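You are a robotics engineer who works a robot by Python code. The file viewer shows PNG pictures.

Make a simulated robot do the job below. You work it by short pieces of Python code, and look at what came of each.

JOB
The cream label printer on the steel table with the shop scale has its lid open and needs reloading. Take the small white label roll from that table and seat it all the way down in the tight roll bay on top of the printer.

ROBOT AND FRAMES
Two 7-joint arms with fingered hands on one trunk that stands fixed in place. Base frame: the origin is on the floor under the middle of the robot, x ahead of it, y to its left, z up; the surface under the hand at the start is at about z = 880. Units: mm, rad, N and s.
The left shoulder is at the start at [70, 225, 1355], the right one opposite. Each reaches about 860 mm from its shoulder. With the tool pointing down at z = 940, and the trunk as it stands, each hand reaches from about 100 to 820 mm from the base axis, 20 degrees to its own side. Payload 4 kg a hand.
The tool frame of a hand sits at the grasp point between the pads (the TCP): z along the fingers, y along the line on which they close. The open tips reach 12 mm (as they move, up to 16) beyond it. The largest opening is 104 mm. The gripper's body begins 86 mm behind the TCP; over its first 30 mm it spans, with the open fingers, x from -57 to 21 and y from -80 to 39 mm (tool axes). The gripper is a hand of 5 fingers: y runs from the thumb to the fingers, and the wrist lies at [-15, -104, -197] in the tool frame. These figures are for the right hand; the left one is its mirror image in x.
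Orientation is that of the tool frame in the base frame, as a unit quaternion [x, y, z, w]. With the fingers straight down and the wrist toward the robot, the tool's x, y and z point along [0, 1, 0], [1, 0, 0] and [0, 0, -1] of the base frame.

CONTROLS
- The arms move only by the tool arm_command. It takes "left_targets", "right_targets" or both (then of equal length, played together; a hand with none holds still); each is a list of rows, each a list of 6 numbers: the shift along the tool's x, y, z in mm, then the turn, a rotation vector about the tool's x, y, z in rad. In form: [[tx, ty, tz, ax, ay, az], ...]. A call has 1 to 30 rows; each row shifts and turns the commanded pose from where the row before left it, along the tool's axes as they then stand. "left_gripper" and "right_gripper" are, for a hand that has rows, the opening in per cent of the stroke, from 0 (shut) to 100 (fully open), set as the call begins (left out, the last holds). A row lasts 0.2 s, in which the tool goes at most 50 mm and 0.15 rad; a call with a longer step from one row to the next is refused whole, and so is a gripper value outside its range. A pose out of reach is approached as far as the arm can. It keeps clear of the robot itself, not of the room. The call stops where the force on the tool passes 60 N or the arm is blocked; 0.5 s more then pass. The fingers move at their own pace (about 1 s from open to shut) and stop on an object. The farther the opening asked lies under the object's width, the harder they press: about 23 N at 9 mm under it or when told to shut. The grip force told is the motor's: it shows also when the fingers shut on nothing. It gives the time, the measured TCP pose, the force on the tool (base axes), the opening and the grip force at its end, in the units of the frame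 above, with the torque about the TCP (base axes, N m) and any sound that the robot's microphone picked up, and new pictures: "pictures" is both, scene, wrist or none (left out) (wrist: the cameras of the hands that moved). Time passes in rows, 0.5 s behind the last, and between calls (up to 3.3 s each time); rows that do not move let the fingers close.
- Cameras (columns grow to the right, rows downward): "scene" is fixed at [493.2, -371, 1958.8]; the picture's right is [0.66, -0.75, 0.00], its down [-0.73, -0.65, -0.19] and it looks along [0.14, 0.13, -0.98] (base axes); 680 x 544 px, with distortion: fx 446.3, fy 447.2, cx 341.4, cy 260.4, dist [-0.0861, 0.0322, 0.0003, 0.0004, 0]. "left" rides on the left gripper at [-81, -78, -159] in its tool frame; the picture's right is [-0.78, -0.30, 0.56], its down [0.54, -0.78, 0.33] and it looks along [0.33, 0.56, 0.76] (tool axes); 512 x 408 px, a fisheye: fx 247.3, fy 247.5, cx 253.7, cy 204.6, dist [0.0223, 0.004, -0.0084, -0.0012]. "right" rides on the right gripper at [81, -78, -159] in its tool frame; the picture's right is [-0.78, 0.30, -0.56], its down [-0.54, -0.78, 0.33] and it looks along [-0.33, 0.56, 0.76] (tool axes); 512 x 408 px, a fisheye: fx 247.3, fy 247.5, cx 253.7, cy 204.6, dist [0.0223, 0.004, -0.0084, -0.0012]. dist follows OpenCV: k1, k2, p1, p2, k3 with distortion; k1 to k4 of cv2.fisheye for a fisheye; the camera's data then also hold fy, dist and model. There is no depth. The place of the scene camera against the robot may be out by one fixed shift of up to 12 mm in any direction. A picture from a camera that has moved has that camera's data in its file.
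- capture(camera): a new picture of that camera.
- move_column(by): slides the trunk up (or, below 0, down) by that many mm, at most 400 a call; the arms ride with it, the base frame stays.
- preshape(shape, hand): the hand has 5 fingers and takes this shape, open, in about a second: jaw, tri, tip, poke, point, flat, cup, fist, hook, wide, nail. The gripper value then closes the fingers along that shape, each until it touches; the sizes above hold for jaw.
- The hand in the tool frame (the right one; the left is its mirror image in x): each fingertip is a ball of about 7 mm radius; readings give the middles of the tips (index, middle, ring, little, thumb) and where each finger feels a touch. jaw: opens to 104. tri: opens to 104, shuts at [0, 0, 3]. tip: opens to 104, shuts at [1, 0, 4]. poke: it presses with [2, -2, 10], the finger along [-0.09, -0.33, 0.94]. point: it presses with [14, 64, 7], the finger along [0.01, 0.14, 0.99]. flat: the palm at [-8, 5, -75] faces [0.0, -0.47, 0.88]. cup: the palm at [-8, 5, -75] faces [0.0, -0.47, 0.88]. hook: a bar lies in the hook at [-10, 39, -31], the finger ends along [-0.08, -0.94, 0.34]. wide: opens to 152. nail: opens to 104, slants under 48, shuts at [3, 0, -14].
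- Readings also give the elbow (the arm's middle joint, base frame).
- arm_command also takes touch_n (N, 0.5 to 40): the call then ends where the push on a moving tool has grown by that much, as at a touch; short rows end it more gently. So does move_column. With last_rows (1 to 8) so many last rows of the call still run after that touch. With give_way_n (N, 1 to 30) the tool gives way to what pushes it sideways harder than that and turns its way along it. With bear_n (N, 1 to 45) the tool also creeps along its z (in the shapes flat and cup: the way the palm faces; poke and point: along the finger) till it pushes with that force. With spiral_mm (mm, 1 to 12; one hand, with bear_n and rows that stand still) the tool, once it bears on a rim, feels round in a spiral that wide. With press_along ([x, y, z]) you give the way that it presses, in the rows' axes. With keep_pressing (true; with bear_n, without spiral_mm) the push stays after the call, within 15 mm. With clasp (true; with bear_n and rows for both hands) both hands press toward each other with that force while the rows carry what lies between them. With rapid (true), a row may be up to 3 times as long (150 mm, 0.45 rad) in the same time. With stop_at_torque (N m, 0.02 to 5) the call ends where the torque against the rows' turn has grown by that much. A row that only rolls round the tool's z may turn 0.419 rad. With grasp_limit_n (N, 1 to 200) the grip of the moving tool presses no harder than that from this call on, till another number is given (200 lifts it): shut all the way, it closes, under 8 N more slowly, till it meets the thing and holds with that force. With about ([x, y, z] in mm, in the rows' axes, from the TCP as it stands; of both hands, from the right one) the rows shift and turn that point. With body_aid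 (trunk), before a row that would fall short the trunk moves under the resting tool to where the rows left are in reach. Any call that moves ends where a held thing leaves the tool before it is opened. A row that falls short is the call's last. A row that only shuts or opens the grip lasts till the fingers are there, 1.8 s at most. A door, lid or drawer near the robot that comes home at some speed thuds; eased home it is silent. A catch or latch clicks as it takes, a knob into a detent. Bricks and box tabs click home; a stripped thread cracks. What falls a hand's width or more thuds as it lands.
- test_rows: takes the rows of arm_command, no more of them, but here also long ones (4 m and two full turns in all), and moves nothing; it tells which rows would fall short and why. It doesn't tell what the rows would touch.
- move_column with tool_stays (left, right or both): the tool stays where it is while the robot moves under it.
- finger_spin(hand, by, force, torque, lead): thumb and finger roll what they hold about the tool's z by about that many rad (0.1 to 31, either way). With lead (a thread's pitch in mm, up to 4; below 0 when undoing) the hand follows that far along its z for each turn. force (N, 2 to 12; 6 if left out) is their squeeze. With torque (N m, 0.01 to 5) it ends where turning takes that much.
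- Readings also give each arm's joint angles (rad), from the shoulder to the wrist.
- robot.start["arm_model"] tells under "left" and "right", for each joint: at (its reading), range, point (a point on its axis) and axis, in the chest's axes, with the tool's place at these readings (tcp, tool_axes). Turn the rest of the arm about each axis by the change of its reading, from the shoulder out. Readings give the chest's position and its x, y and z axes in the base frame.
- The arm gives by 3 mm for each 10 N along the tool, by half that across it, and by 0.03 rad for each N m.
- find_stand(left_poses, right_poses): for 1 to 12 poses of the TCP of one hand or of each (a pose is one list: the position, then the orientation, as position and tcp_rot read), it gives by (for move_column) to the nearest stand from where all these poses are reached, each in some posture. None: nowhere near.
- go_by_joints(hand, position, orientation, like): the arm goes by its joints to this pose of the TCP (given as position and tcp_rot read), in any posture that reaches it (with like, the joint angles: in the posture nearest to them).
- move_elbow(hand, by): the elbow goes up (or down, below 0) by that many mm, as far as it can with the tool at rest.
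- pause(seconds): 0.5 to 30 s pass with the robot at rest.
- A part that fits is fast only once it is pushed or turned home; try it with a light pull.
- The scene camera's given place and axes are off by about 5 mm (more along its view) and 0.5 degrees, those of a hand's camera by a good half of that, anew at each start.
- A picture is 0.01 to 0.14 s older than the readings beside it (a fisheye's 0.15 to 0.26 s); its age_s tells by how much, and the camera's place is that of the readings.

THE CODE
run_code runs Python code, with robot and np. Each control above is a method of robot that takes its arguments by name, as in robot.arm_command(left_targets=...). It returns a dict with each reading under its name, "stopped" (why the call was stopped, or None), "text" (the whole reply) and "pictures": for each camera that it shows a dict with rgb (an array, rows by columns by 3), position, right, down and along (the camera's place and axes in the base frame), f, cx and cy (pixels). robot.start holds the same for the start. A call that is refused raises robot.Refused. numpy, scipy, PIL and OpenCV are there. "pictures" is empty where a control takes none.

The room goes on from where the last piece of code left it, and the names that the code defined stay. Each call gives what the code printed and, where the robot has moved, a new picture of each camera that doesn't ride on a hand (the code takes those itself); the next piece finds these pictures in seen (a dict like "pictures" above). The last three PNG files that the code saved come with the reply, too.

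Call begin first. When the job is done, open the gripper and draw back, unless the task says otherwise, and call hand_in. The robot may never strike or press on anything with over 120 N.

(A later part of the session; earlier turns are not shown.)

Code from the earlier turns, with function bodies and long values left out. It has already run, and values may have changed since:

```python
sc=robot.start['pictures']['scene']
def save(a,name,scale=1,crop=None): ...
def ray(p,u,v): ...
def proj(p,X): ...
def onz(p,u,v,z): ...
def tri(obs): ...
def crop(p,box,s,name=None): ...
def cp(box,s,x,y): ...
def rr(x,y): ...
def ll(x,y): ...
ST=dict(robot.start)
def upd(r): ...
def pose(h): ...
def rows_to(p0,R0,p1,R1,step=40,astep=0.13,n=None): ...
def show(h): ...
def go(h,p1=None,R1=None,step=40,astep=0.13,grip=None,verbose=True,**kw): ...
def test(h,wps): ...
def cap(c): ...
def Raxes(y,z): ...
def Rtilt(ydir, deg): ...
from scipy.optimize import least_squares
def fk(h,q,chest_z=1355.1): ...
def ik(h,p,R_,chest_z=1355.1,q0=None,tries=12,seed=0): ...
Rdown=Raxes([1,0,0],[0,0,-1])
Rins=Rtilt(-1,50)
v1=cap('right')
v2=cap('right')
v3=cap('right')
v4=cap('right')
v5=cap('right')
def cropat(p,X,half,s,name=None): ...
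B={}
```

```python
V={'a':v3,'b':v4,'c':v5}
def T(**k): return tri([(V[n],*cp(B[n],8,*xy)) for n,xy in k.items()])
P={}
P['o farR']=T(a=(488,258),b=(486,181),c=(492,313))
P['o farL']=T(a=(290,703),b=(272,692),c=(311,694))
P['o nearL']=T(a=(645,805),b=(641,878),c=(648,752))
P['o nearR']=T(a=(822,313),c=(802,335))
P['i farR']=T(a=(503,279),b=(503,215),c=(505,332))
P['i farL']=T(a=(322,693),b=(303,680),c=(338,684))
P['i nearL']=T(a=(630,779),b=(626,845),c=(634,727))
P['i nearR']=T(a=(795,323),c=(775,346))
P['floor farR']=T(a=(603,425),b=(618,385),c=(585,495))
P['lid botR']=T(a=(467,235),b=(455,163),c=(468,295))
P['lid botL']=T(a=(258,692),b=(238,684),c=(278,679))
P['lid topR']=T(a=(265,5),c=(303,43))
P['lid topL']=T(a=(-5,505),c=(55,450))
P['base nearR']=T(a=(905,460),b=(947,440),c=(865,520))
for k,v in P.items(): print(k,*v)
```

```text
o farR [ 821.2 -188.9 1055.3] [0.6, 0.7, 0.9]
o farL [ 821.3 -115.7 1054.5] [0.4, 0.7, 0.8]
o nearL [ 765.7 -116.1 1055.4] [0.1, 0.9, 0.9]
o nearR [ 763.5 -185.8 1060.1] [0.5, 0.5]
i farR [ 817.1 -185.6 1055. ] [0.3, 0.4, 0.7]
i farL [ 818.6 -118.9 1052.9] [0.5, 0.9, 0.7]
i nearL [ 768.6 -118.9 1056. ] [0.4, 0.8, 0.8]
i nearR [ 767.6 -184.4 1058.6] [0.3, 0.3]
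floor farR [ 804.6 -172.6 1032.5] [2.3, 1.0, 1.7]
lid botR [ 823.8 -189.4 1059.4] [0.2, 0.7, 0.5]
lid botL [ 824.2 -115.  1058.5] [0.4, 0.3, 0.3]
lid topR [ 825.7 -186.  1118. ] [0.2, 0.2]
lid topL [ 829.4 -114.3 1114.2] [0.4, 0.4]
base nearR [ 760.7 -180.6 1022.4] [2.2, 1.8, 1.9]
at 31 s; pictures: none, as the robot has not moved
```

```python
def Rside(deg): # pinch along base x; fingers leaning to +y by deg
    a=np.radians(deg);return Raxes([1,0,0],[0,np.sin(a),-np.cos(a)])
go('right',[560,-250,1200],Rtilt(-1,35))
go('right',[440,-380,1130],Rdown)
roll=np.array([361,-501,912.])
Rp=Rside(50)
pre=roll-Rp.apply([0,0,70])
test('right',[([380,-520,1050],Rside(25)),(pre,Rp),(roll,Rp),(roll+[0,0,100],Rp),([490,-290,1020],Rside(0)),([490,-290,980],Rside(-40)),([490,-290,900],Rside(-40))])
upd(robot.pause(seconds=0.5)); w1=cap('right');save(w1['rgb'],'a.png',2)
```

```text
right t 35.2 p [ 566.2 -250.3 1199.6] axes [[0.816, 0.009, 0.577], [0.006, -1.0, 0.006], [0.578, -0.001, -0.816]] F [1.4, 0.7, 0.7] T [0.0, 0.05, -0.02] open 95.8 grip 0.0 elbow [318.5, -431.6, 1340.6] q [1.854, 0.738, -1.653, 1.981, 1.025, -2.012, 2.82] stopped None
right t 38.4 p [ 434.8 -378.6 1129.9] axes [[0.006, 1.0, 0.008], [1.0, -0.006, -0.003], [-0.003, 0.008, -1.0]] F [1.0, -0.3, -0.5] T [-0.01, -0.05, 0.0] open 95.8 grip 0.1 elbow [70.1, -558.3, 1277.5] q [1.864, 1.63, -1.662, 2.238, 1.307, -1.215, 0.661] stopped None
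every row is in reach
right fingertips at the last pose, as now bent (base frame): [[548.0, -292.0, 896.0], [487.0, -268.0, 941.0], [484.0, -275.0, 957.0], [483.0, -279.0, 969.0], [431.0, -292.0, 898.0]]
at 39 s; pictures: scene, a.png
```

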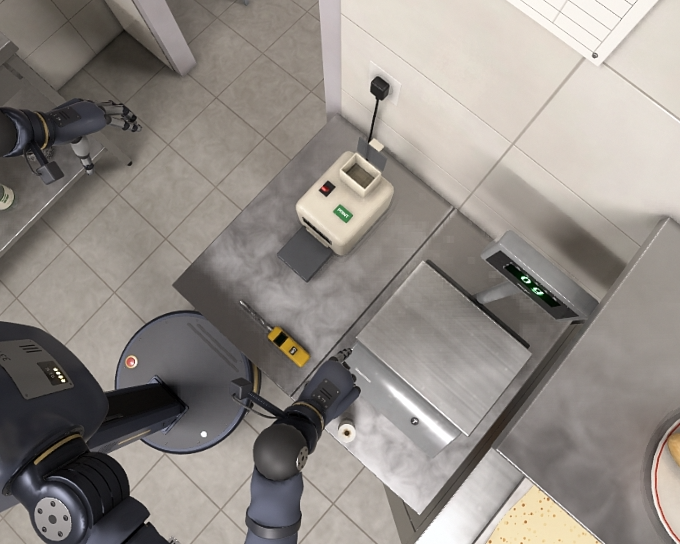

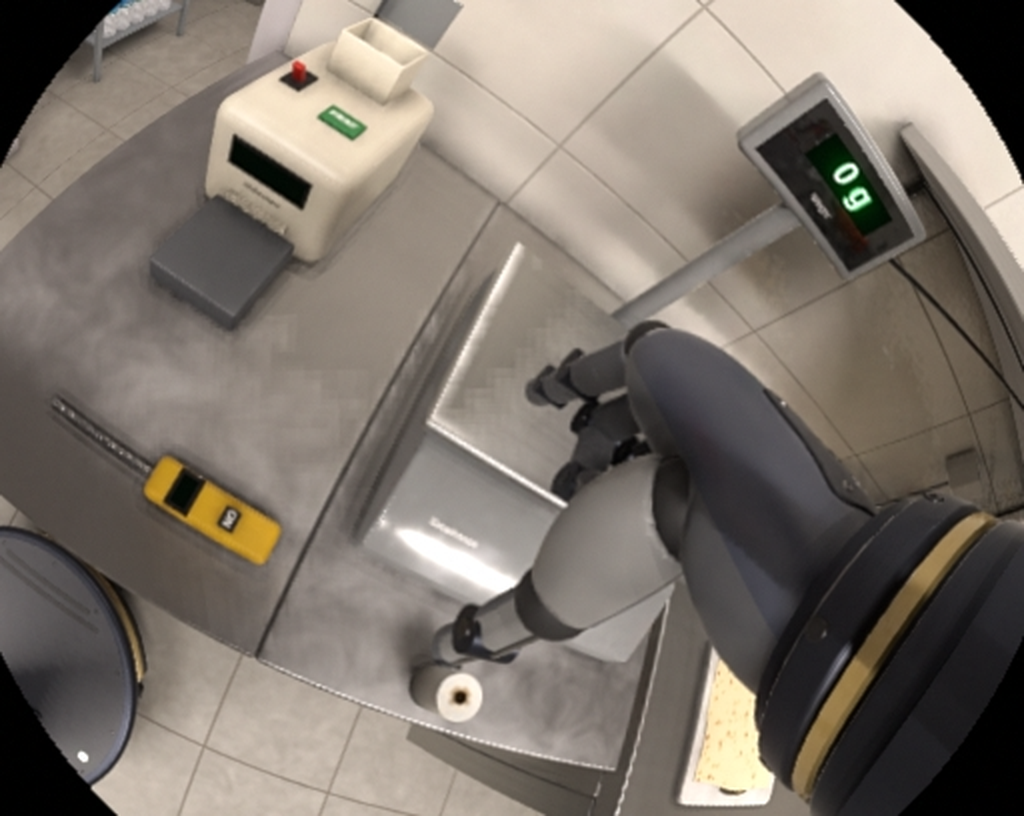

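```python
upd(robot.preshape(shape='tri',hand='right'))
go('right',[365,-460,1030],Rside(0),grip=85)
upd(robot.pause(seconds=0.5)); w2=cap('right')
go('right',[361,-540,1010],Rside(25))
upd(robot.pause(seconds=0.5)); w3=cap('right')
go('right',roll-Rp.apply([0,0,80])+[0,0,10],Rp)
upd(robot.pause(seconds=0.5)); w4=cap('right')
print(ST['right_fingertips'])
for n,p in zip('abc',(w2,w3,w4)): _,B[n]=cropat(p,[361,-501,910],48,10,n+'.png')
V={'a':w2,'b':w3,'c':w4}
```

```text
right t 43.2 p [ 368.6 -459.5 1029.3] axes [[-0.004, 1.0, -0.001], [1.0, 0.004, 0.001], [0.001, -0.001, -1.0]] F [-0.1, 0.1, 0.0] T [0.0, -0.01, 0.02] open 87.3 grip 0.0 elbow [-39.4, -536.6, 1243.0] q [1.794, 1.984, -1.897, 2.225, 1.232, -0.906, 0.325] stopped None
right t 45.1 p [ 358.8 -540.4 1010.6] axes [[0.001, 0.907, 0.421], [1.0, -0.002, 0.001], [0.002, 0.421, -0.907]] F [0.2, -0.4, -0.4] T [-0.01, -0.01, -0.01] open 87.6 grip 0.1 elbow [-36.5, -533.9, 1224.6] q [1.953, 1.986, -2.054, 1.662, 2.04, -0.967, -0.368] stopped None
right t 47.7 p [ 360.9 -561.6  972.5] axes [[0.007, 0.644, 0.765], [1.0, -0.003, -0.006], [-0.001, 0.765, -0.644]] F [-0.2, -0.7, 0.4] T [-0.03, 0.02, -0.01] open 87.6 grip 0.1 elbow [26.3, -517.4, 1118.9] q [2.763, 2.101, -2.546, 1.124, 2.094, -1.449, -0.476] stopped None
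[[8.7, 50.7, 3.8], [-8.8, 51.2, 4.2], [-25.1, -7.3, -55.4], [-36.4, -8.8, -61.3], [0.2, -52.2, 2.9]]
box (173, 240, 269, 336) s 10
box (154, 218, 250, 314) s 10
box (164, 219, 260, 315) s 10
at 48 s; pictures: scene, a.png, b.png, c.png
```

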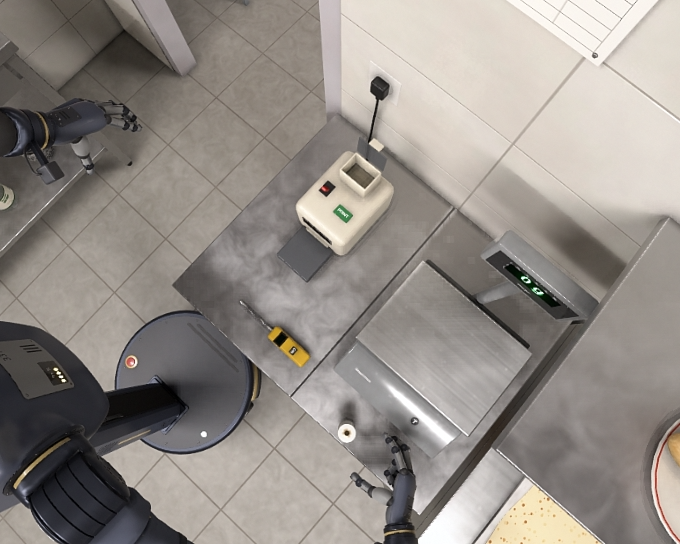

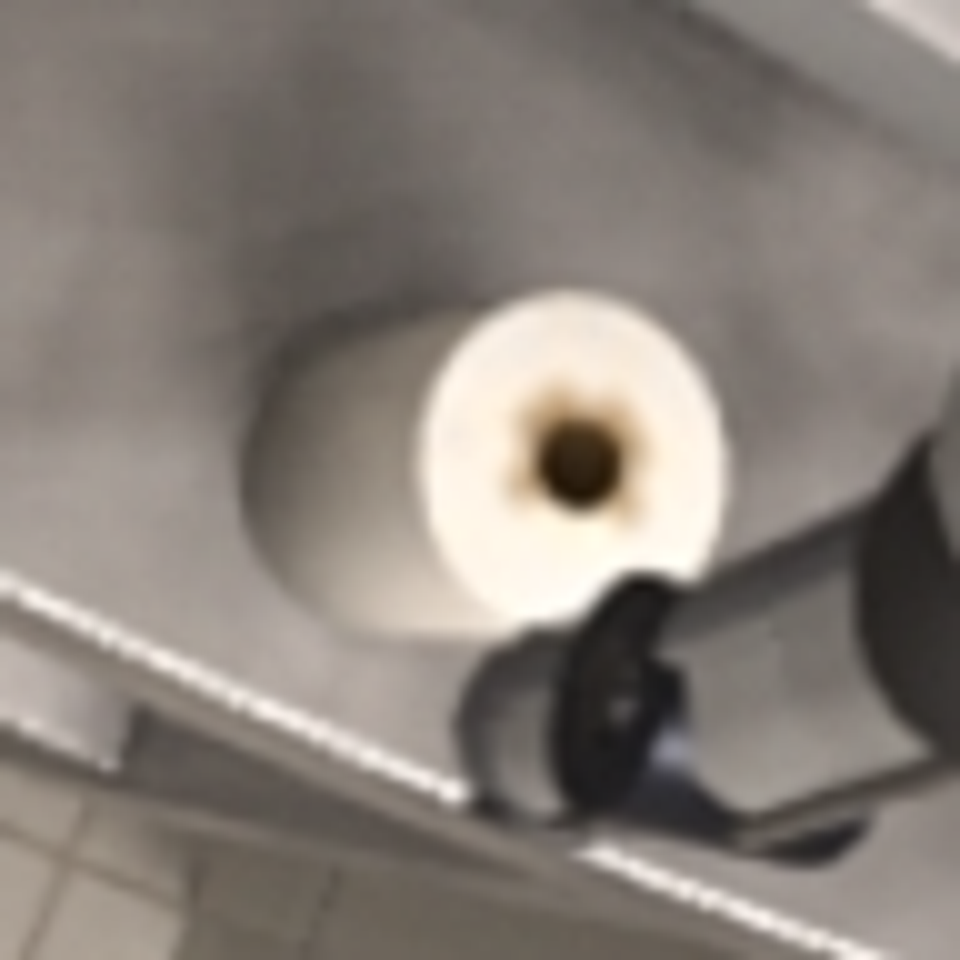

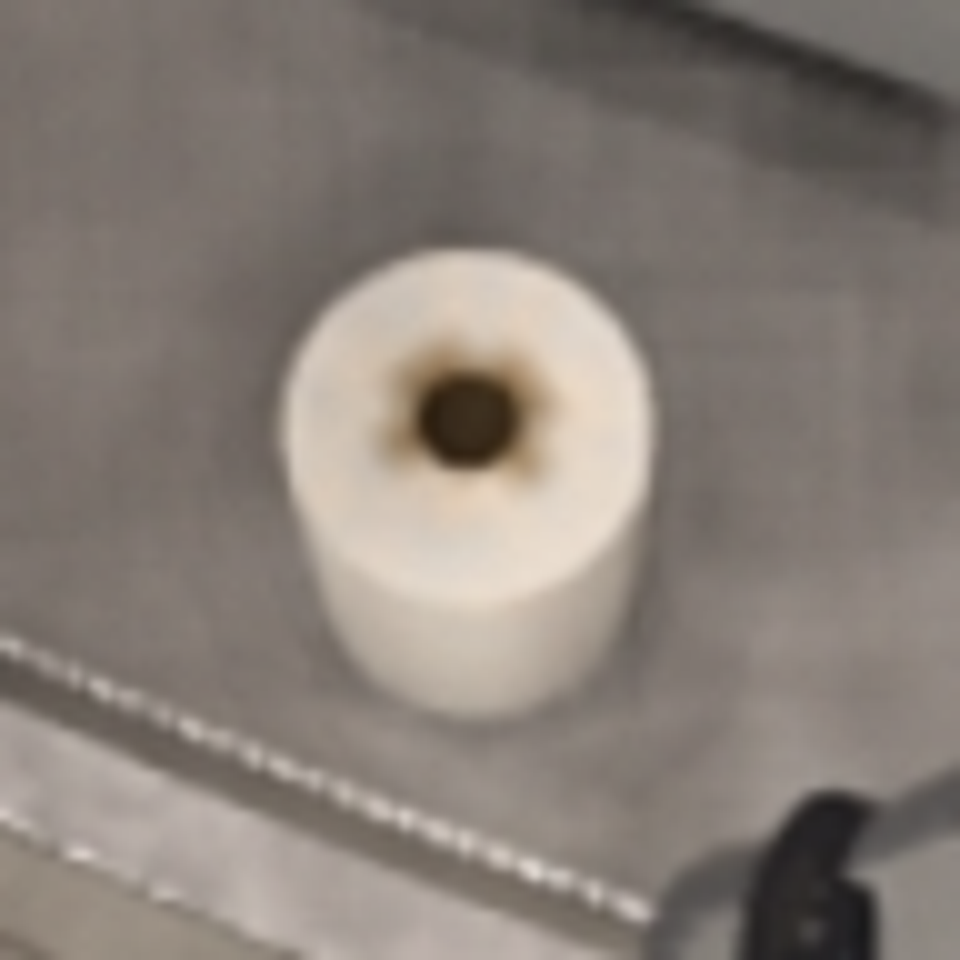

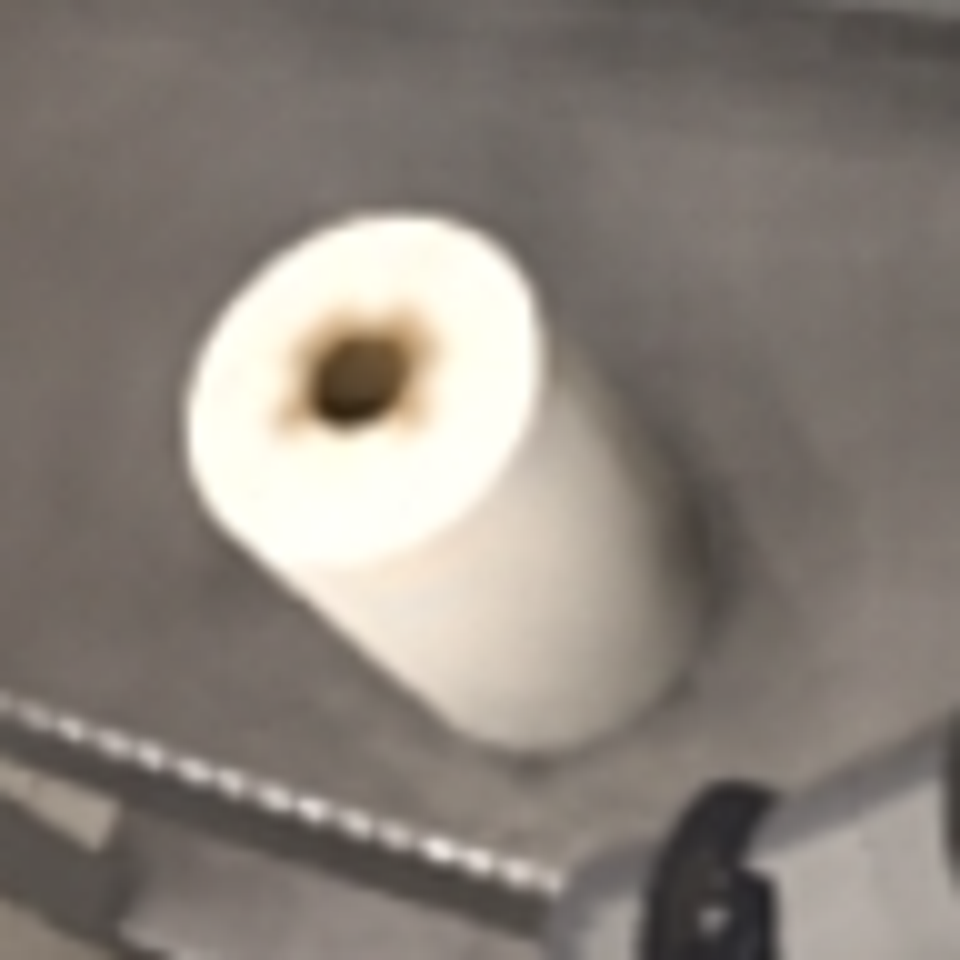

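```python
from PIL import ImageDraw
def T(s=10,**k): return tri([(V[n],*cp(B[n],s,*xy)) for n,xy in k.items()])
print(T(a=(578,463),b=(468,420),c=(360,380)))
top={'a':[(418,465),(570,290),(728,465),(470,330),(680,345),(470,595)],'b':[(283,425),(468,248),(654,420),(468,602),(335,300),(600,298)],'c':[(186,420),(400,213),(541,345),(330,566),(260,270),(500,245),(470,505)]}
bot={'a':[(241,485),(275,380),(280,590)],'b':[(480,718),(380,685),(580,685)],'c':[(535,754),(630,725),(700,630)]}
def res(x):
    r=[]
    for d,z in((top,x[2]),(bot,x[3])):
        for n,pts in d.items():
            for xy in pts:
                q=onz(V[n],*cp(B[n],10,*xy),z);r.append(np.hypot(q[0]-x[0],q[1]-x[1])-x[4])
    return r
s=least_squares(res,[361,-501,935,880,20]);print(s.x,np.array(s.fun))
```

```text
(array([ 360.4, -498.4,  936.5]), [0.7, 0.9, 0.7])
[ 360.1 -498.5  936.7  881.5   20.1] [ 0.1  1.  -0.1  0.8  0.5 -0.1 -1.3 -0.6  0.4  0.  -1.1  0.3  0.4 -0.4
 -1.   0.4  0.3 -0.6 -0.2 -0.2  1.  -0.6  0.4 -0.4  1.2  0.5  0.2 -0.9]
at 48 s; pictures: none, as the robot has not moved
```

```python
cen=np.array([360.3,-498.5,911.])
tcp=cen-Rp.apply([0,0,3.5])
go('right',tcp-Rp.apply([0,0,45]),Rp,grip=68,step=20)
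go('right',tcp,Rp,step=10,touch_n=4)
go('right',tcp,Rp)
print(ST['right_fingertips'])
p=cap('right');save(p['rgb'],'a.png',2)
```

```text
right t 49.4 p [ 360.8 -537.1  940.9] axes [[0.004, 0.645, 0.764], [1.0, -0.004, -0.002], [0.002, 0.764, -0.645]] F [0.9, 0.2, -0.3] T [0.02, 0.0, -0.01] open 72.9 grip 0.1 elbow [18.6, -498.1, 1097.2] q [2.773, 2.192, -2.566, 1.19, 2.028, -1.4, -0.483] stopped None
right t 51.6 p [ 360.8 -501.9  913.1] axes [[-0.009, 0.64, 0.769], [1.0, 0.006, 0.006], [-0.001, 0.769, -0.64]] F [-0.4, 0.3, -0.5] T [0.01, 0.03, 0.01] open 72.5 grip 0.1 elbow [10.7, -480.0, 1070.0] q [2.786, 2.304, -2.566, 1.283, 1.936, -1.372, -0.464] stopped None
right t 52.2 p [ 360.4 -500.9  913.4] axes [[0.004, 0.645, 0.764], [1.0, -0.004, -0.002], [0.002, 0.764, -0.645]] F [-0.1, 0.3, 0.3] T [0.01, 0.04, -0.04] open 72.5 grip 0.0 elbow [8.3, -475.5, 1070.9] q [2.772, 2.306, -2.559, 1.302, 1.929, -1.361, -0.449] stopped None
[[9.3, 42.0, 3.6], [-9.1, 41.6, 3.2], [-24.9, -7.0, -54.6], [-35.8, -7.4, -60.7], [-0.1, -43.0, 3.2]]
at 52 s; pictures: scene, a.png
```

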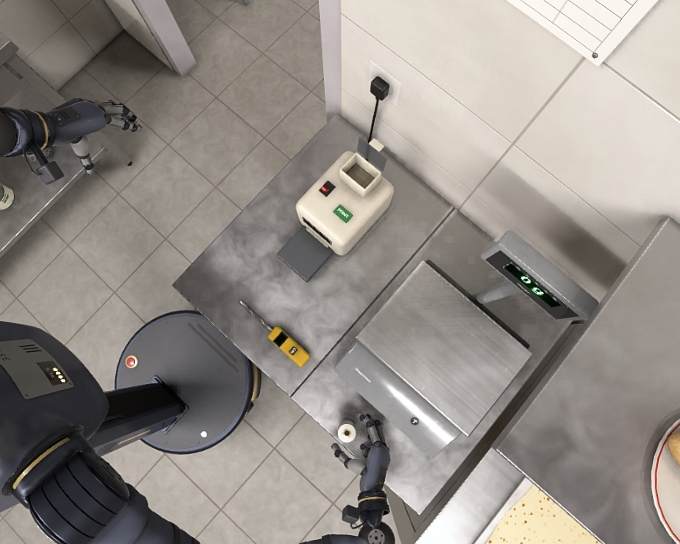

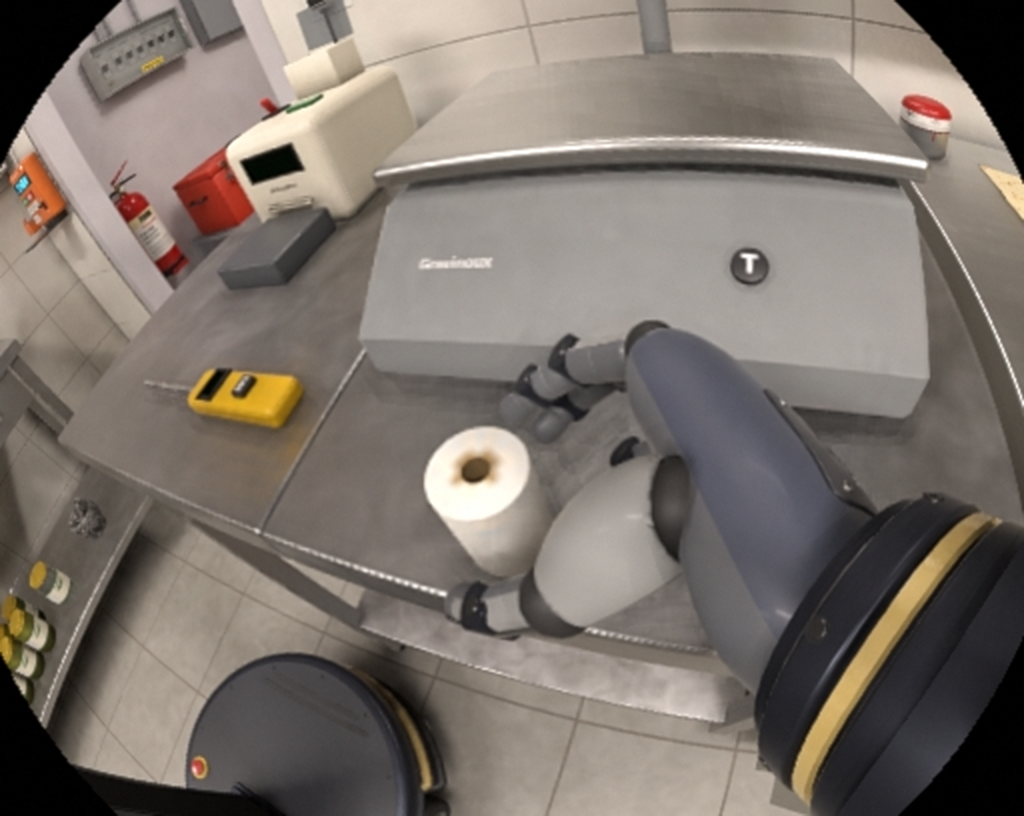

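```python
Z=[[0,0,0,0,0,0]]
print(tri([(p,476/2-.25,468/2-.25),(w2,*cp(B['a'],10,578,463)),(w3,*cp(B['b'],10,468,420))]))
r=upd(robot.arm_command(right_targets=Z*4,right_gripper=48))
r=upd(robot.arm_command(right_targets=Z*8,right_gripper=0,grasp_limit_n=7));print(r['text'])
p=cap('right');save(p['rgb'],'a.png',2)
```

```text
(array([ 360.4, -498.3,  936.6]), [0.8, 0.6, 1.1])
t: 56.1
left_position: [478.8, 198.9, 1199.6]
left_tcp_rot: [0.707, 0.707, 0.0, -0.001]
left_ft_force: [-0.1, 0.0, 0.7]
left_mean force: [0.16, -0.09, -0.17]
left_ft_torque: [0.03, -0.02, -0.05]
left_opening: 103.8
left_grip_force: 0.0
left_shape: jaw
left_fingertips: [[-6.6, 58.0, 3.1], [10.4, 59.7, 4.2], [27.9, 59.8, 0.4], [43.0, 57.5, -18.1], [-0.8, -58.6, 1.7]]
left_joint angles: [1.991, 1.011, -1.621, 2.197, -1.81, 1.449, -1.937]
left_elbow: [248.2, 494.5, 1353.4]
right_position: [360.5, -500.9, 913.0]
right_tcp_rot: [0.643, 0.64, 0.298, -0.298]
right_ft_force: [-0.1, 0.3, 0.1]
right_mean force: [-0.02, -0.14, -0.06]
right_ft_torque: [0.01, -0.04, -0.01]
right_opening: 36.1
right_grip_force: 6.5
right_shape: tri
right_fingertips: [[8.4, 25.3, 3.7], [-9.0, 24.7, 4.4], [-25.0, -5.4, -65.4], [-37.3, -5.8, -70.3], [0.1, -24.7, 3.2]]
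right_touch: [[8.6, 20.1, 2.9], [-7.5, 18.7, 4.4], -, -, [0.6, -19.7, 4.0]]
right_joint angles: [2.772, 2.306, -2.559, 1.302, 1.929, -1.36, -0.449]
right_elbow: [8.3, -475.5, 1070.9]
right joints allow a turn about the tool's z of: [1.222, -0.175]
trunk travel left (down, up): [-770.0, 170.0]
chest position: [-0.1, 0.3, 1275.0]
chest axes: [[1.0, 0.0, -0.0001], [0.0, 1.0, 0.0001], [0.0001, -0.0001, 1.0]]
at 56 s; pictures: scene, a.png
```

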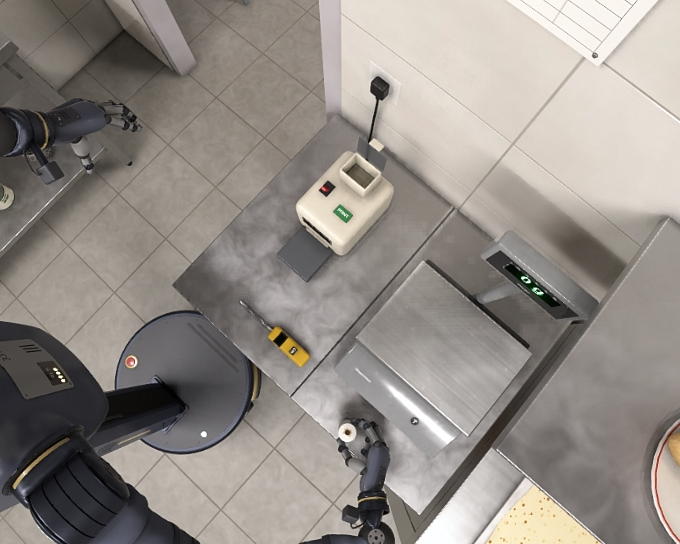

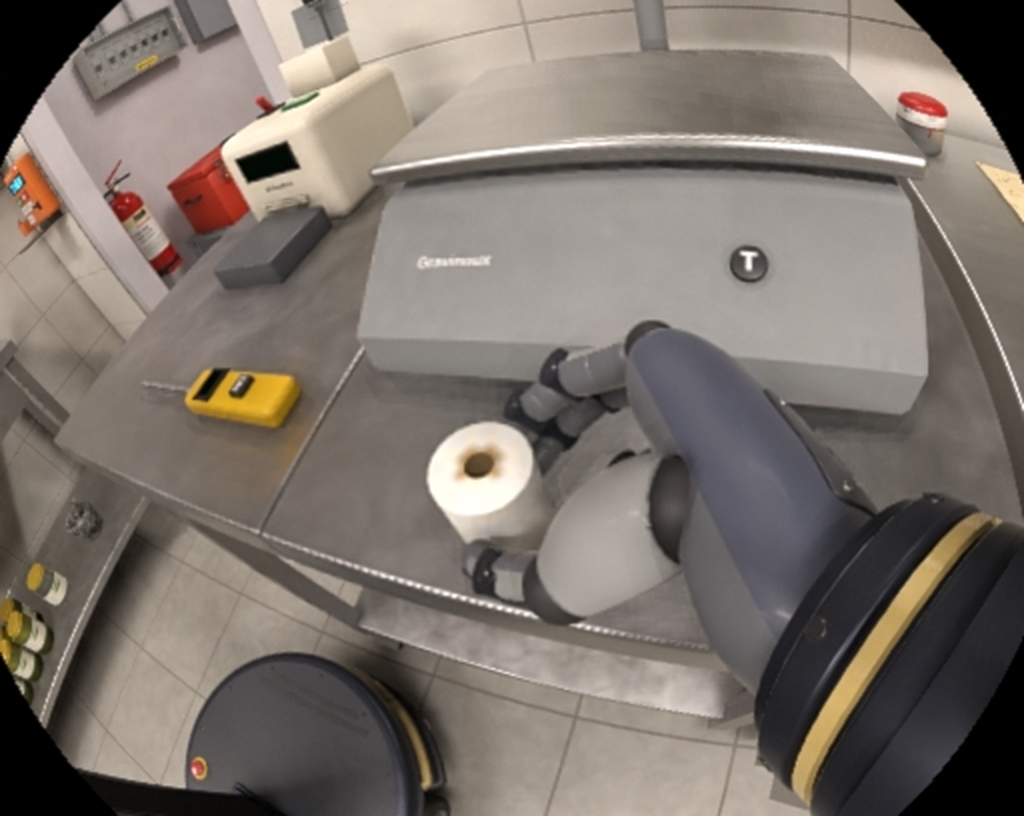

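```python
g0=p
upd(robot.arm_command(right_targets=Z*2,right_gripper=0,grasp_limit_n=10))
p0,_=pose('right')
go('right',p0+[0,0,30],Rp,step=10)
print(ST['right_touch'])
go('right',[365,-490,1020],Rp,step=25)
g1=cap('right')
go('right',[420,-340,1050],Rside(5),step=30,astep=0.1)
go('right',[492,-275,980],Rside(-40),step=25,astep=0.1)
r=upd(robot.pause(seconds=1));print(ST['right_touch'],r['right_mean force'])
g2=cap('right');save(np.hstack([g1['rgb'],g2['rgb']]),'a.png',1.7)
l1=cap('left');save(l1['rgb'],'b.png',2)
```

```text
right t 57.6 p [ 357.3 -500.8  945.3] axes [[0.005, 0.647, 0.762], [1.0, -0.005, -0.002], [0.002, 0.762, -0.647]] F [0.4, -0.6, -0.7] T [-0.05, 0.01, -0.03] open 34.0 grip 10.1 elbow [-0.6, -483.3, 1081.4] q [2.717, 2.281, -2.494, 1.384, 1.944, -1.367, -0.37] stopped None
[[7.9, 20.0, 3.1], [-9.0, 18.8, 5.7], None, None, [1.0, -20.0, 3.9]]
right t 58.8 p [ 367.1 -489.5 1020.8] axes [[-0.003, 0.64, 0.768], [1.0, 0.005, -0.001], [-0.004, 0.768, -0.64]] F [-0.2, -0.3, -1.3] T [-0.04, -0.01, 0.01] open 34.0 grip 10.1 elbow [-4.2, -497.1, 1101.9] q [2.662, 2.22, -2.365, 1.538, 1.979, -1.396, -0.18] stopped None
right t 60.1 p [ 384.8 -437.8 1029.8] axes [[-0.008, 0.828, 0.561], [1.0, 0.009, 0.001], [-0.004, 0.561, -0.828]] F [0.0, 0.0, -0.3] T [0.03, -0.01, -0.01] open 16.1 grip 0.0 elbow [-15.8, -500.9, 1116.8] q [2.566, 2.185, -2.351, 1.892, 1.717, -1.215, 0.028] stopped stopped in row 5 (right hand): the held thing left the tool; the commanded pose is now the measured one
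right t 63.2 p [ 493.2 -273.9  981.2] axes [[-0.002, 0.771, -0.637], [1.0, 0.001, -0.002], [-0.001, -0.637, -0.771]] F [-0.4, 0.3, 0.4] T [0.0, 0.02, -0.01] open 0.0 grip 10.3 elbow [330.2, -426.2, 1295.0] q [1.669, 0.707, -2.168, 2.105, 0.616, -1.649, 1.358] stopped None
[[7.6, 20.2, 2.6], [-8.2, 18.9, 4.1], None, None, [0.4, -19.9, 4.1]] [-0.2, -0.11, 0.0]
at 64 s; pictures: scene, a.png, b.png
```

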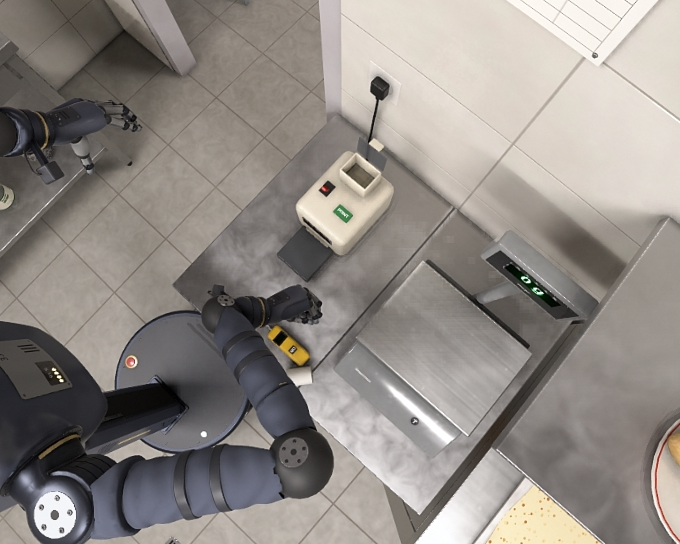

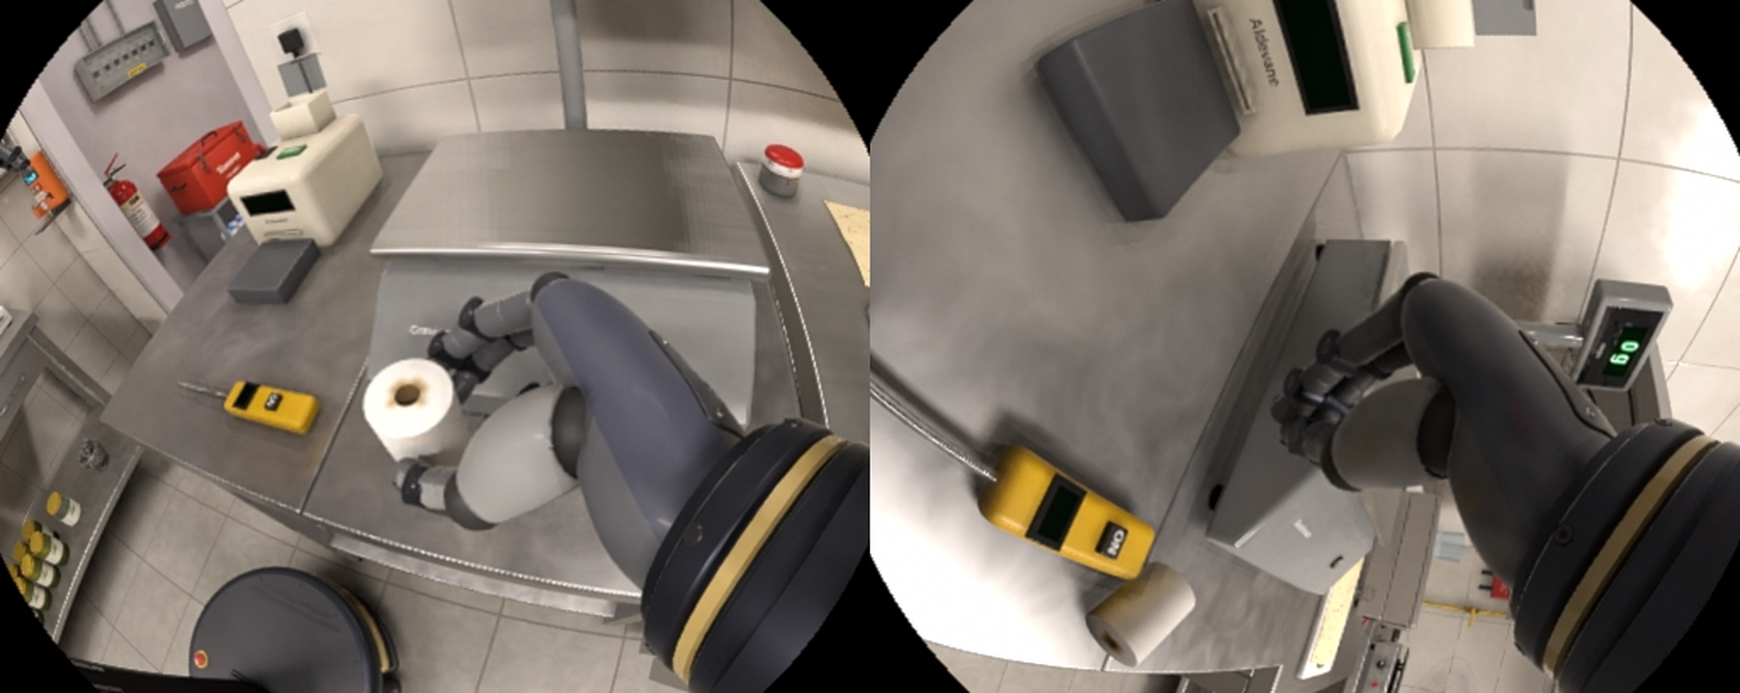

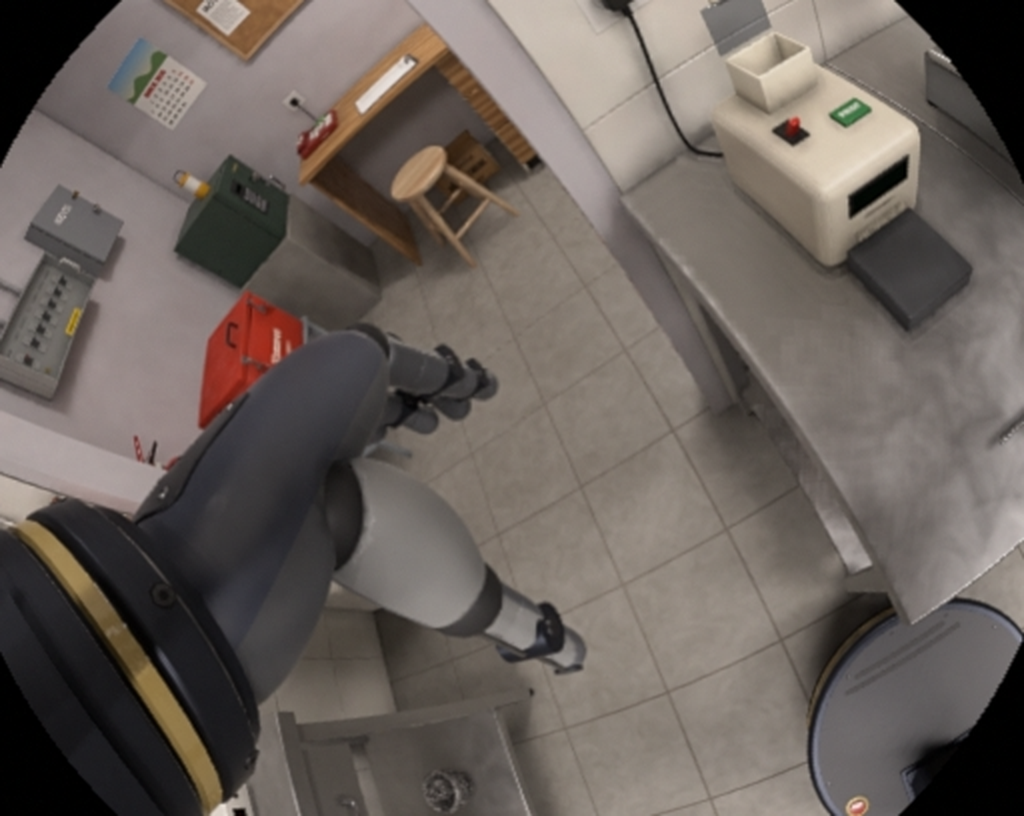

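```python
s1=seen['scene']
g3=cap('right');s2=cap('scene')
a=np.hstack([np.array(crop(x,(255,320,335,400),7)) for x in (sc,s1,s2)]);save(a,'a.png')
a=np.hstack([np.array(crop(x,(60,250,220,408),5)) for x in (g2,g3)]);save(a,'b.png')
```

```text
at 64 s; pictures: a.png, b.png
```

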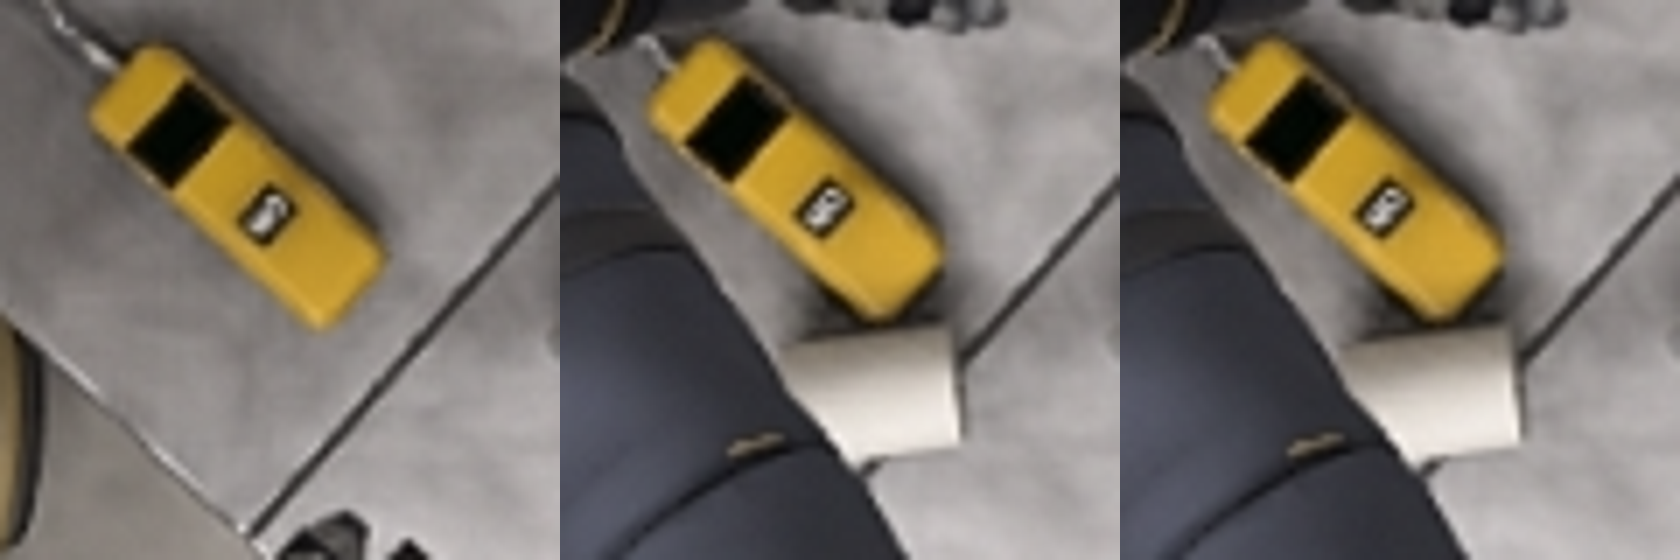

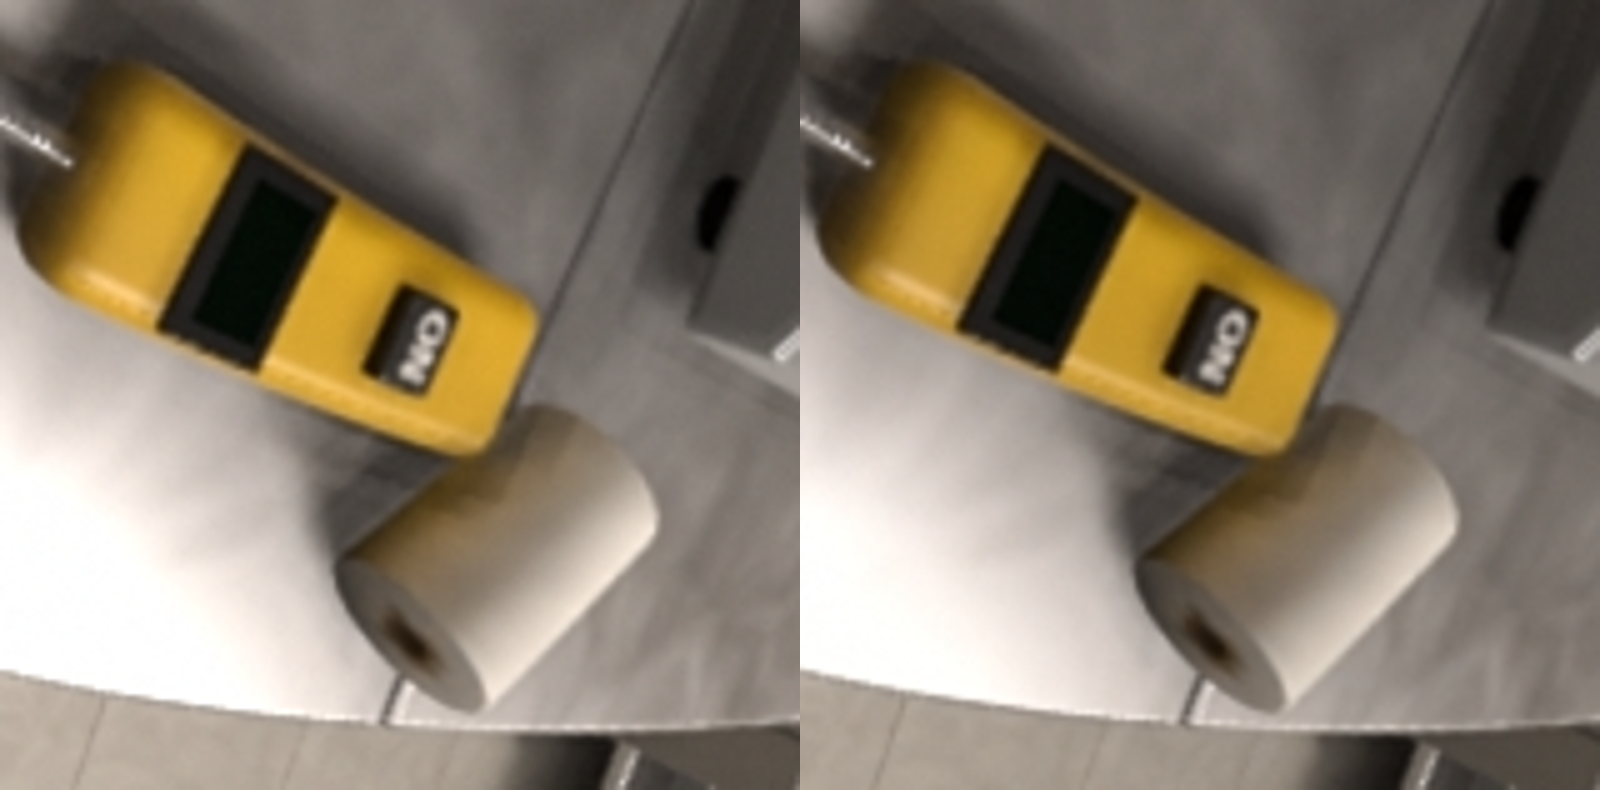

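```python
class Stop(Exception): pass
def gox(*a,**k):
    r=go(*a,**k)
    if r['stopped']: raise Stop(r['stopped'])
    return r
def upd(r):
    for k in list(ST):
        if k.endswith('_touch') or k.endswith('mean force'): ST.pop(k)
    for k,v in r.items():
        if k!='pictures': ST[k]=v
    return r
def Rend(ax,deg):
    ax=np.array([ax[0],ax[1],0.]);ax/=np.linalg.norm(ax);f=np.cross(ax,[0,0,-1.]);a=np.radians(deg)
    return Raxes(ax,f*np.sin(a)+np.array([0,0,-np.cos(a)]))
ax=np.array([.73,-.68,0])
gox('right',[450,-290,1060],Rside(-15),grip=90)
upd(robot.preshape(shape='tip',hand='right'))
c0=onz(s2,255+320/7,320+390/7,900);print(c0)
for d in (0,20,35,50):
    print(d);test('right',[([370,-350,1020],Rend(ax,d)),([370,-350,911],Rend(ax,d))])
gox('right',[380,-330,1020],Rend(ax,0),grip=90)
upd(robot.pause(seconds=0.5)); w5=cap('right');save(w5['rgb'],'a.png',2)
```

```text
right t 65.6 p [ 450.4 -290.4 1062.1] axes [[0.003, 0.965, -0.262], [1.0, -0.002, 0.005], [0.004, -0.262, -0.965]] F [-0.2, -0.9, 0.1] T [0.03, 0.03, -0.01] open 95.0 grip 0.0 elbow [207.1, -524.1, 1318.8] q [1.918, 1.189, -2.039, 2.377, 0.85, -1.375, 1.216] stopped None
[ 381.  -344.5  900. ]
0
right hand would fall short: row 2 (row 2: joint 4 at its end (1 is at the shoulder); short by 10.0 mm and 0.07 rad; another posture of the arm reaches the last pose; with body_aid the robot looks for a place from which the rows are in reach)
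right fingertips at the last pose, as now bent (base frame): [[410.0, -386.0, 907.0], [361.0, -353.0, 957.0], [348.0, -363.0, 966.0], [340.0, -370.0, 973.0], [327.0, -309.0, 909.0]]
20
right hand would fall short: row 2, 3 (row 2: joint 4 at its end (1 is at the shoulder); short by 45.0 mm and 0.401 rad; another posture of the arm reaches the last pose; with body_aid the robot looks for a place from which the rows are in reach)
right fingertips at the last pose, as now bent (base frame): [[411.0, -385.0, 907.0], [351.0, -364.0, 951.0], [336.0, -375.0, 954.0], [327.0, -384.0, 957.0], [327.0, -309.0, 909.0]]
35
right hand would fall short: row 2 (row 2: joint 4 at its end (1 is at the shoulder); short by 46.0 mm and 0.471 rad; another posture of the arm reaches the last pose; with body_aid the robot looks for a place from which the rows are in reach)
right fingertips at the last pose, as now bent (base frame): [[411.0, -384.0, 908.0], [344.0, -371.0, 944.0], [330.0, -382.0, 942.0], [320.0, -391.0, 941.0], [328.0, -308.0, 909.0]]
50
every row is in reach
right fingertips at the last pose, as now bent (base frame): [[412.0, -383.0, 908.0], [339.0, -376.0, 934.0], [325.0, -387.0, 927.0], [316.0, -395.0, 923.0], [328.0, -308.0, 910.0]]
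right t 68.5 p [ 380.5 -329.1 1018.2] axes [[0.678, 0.735, -0.004], [0.735, -0.678, 0.0], [-0.003, -0.003, -1.0]] F [-0.3, -0.4, 0.3] T [0.0, -0.01, 0.01] open 95.6 grip 0.1 elbow [166.0, -541.0, 1288.5] q [1.768, 1.333, -2.072, 2.513, 0.749, -1.611, 1.991] stopped None
at 69 s; pictures: scene, a.png
```

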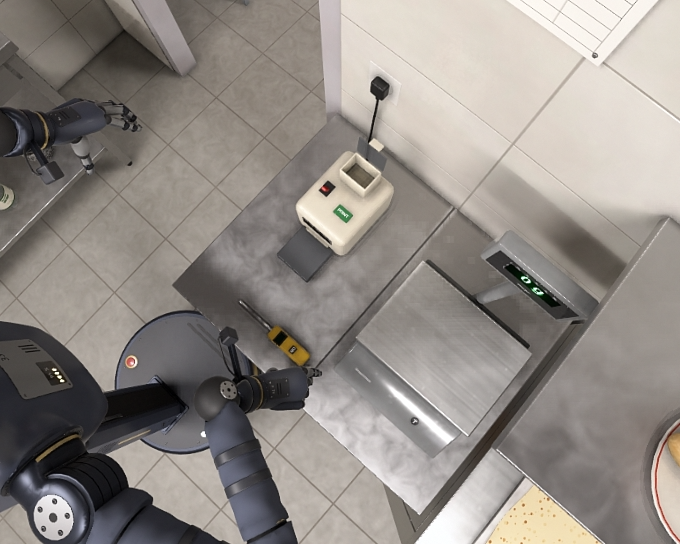

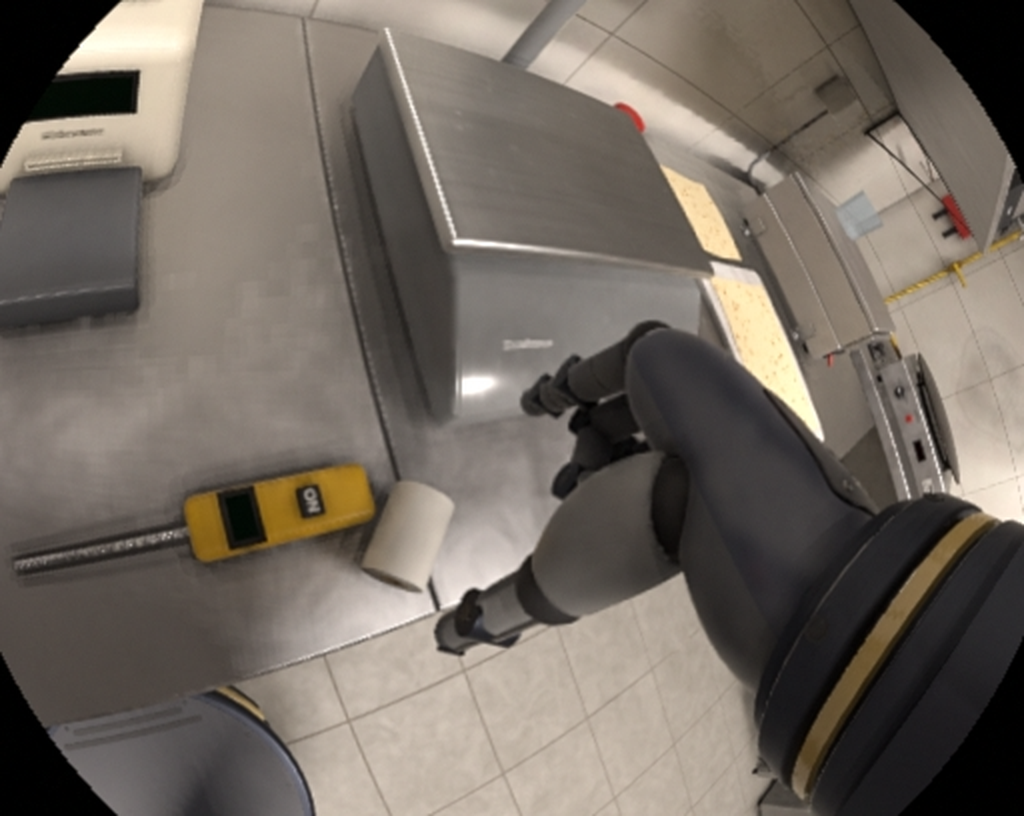

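```python
upd(robot.move_column(by=100));show('right')
c0=np.array([378,-343,900.])
for d in (20,35,50):
    print(d);test('right',[(c0+[0,0,100],Rend(ax,d)),(c0+[0,0,11],Rend(ax,d))])
gox('right',c0+[0,0,75],Rend(ax,0))
upd(robot.pause(seconds=0.5)); w6=cap('right')
gox('right',c0+[-15,-15,70],Rend(ax,30))
upd(robot.pause(seconds=0.5)); w7=cap('right')
V={'a':g3,'b':w6,'c':w7}
for n in 'abc': _,B[n]=cropat(V[n],c0,48,10,n+'.png')
```

```text
right t 70.8 p [ 381.3 -329.1 1117.5] axes [[0.677, 0.736, -0.004], [0.736, -0.677, 0.0], [-0.003, -0.003, -1.0]] F [-0.1, -0.1, 1.2] T [-0.02, 0.0, -0.08] open 95.5 grip 0.0 elbow [164.0, -542.5, 1386.5] q [1.742, 1.333, -2.054, 2.508, 0.74, -1.611, 1.988] stopped None
20
every row is in reach
right fingertips at the last pose, as now bent (base frame): [[417.0, -376.0, 908.0], [358.0, -357.0, 953.0], [344.0, -368.0, 955.0], [334.0, -376.0, 958.0], [338.0, -303.0, 909.0]]
35
every row is in reach
right fingertips at the last pose, as now bent (base frame): [[417.0, -375.0, 909.0], [351.0, -364.0, 945.0], [337.0, -375.0, 942.0], [328.0, -384.0, 942.0], [339.0, -303.0, 910.0]]
50
right hand would fall short: row 1 (row 1: joint 4 at its end (1 is at the shoulder); short by 52.0 mm and 0.401 rad; another posture of the arm reaches the last pose; with body_aid the robot looks for a place from which the rows are in reach)
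right fingertips at the last pose, as now bent (base frame): [[418.0, -375.0, 909.0], [346.0, -369.0, 935.0], [333.0, -379.0, 928.0], [324.0, -388.0, 924.0], [339.0, -302.0, 910.0]]
right t 72.7 p [ 377.7 -342.9  975.4] axes [[0.683, 0.73, 0.003], [0.73, -0.683, -0.001], [0.001, 0.003, -1.0]] F [-0.4, 0.3, 0.2] T [0.02, 0.01, -0.03] open 95.5 grip 0.1 elbow [194.6, -528.6, 1340.8] q [1.358, 1.21, -2.18, 2.269, 0.337, -1.389, 2.232] stopped None
right t 74.8 p [ 363.1 -356.4  971.3] axes [[0.593, 0.632, 0.5], [0.73, -0.683, -0.002], [0.34, 0.367, -0.866]] F [-0.1, 0.2, -0.1] T [0.01, -0.02, 0.0] open 95.3 grip 0.1 elbow [94.9, -551.6, 1356.7] q [0.972, 1.51, -2.046, 2.222, -0.389, -0.878, 2.773] stopped None
box (112, 312, 208, 408) s 10
box (162, 213, 258, 309) s 10
box (178, 221, 274, 317) s 10
at 75 s; pictures: scene, a.png, b.png, c.png
```

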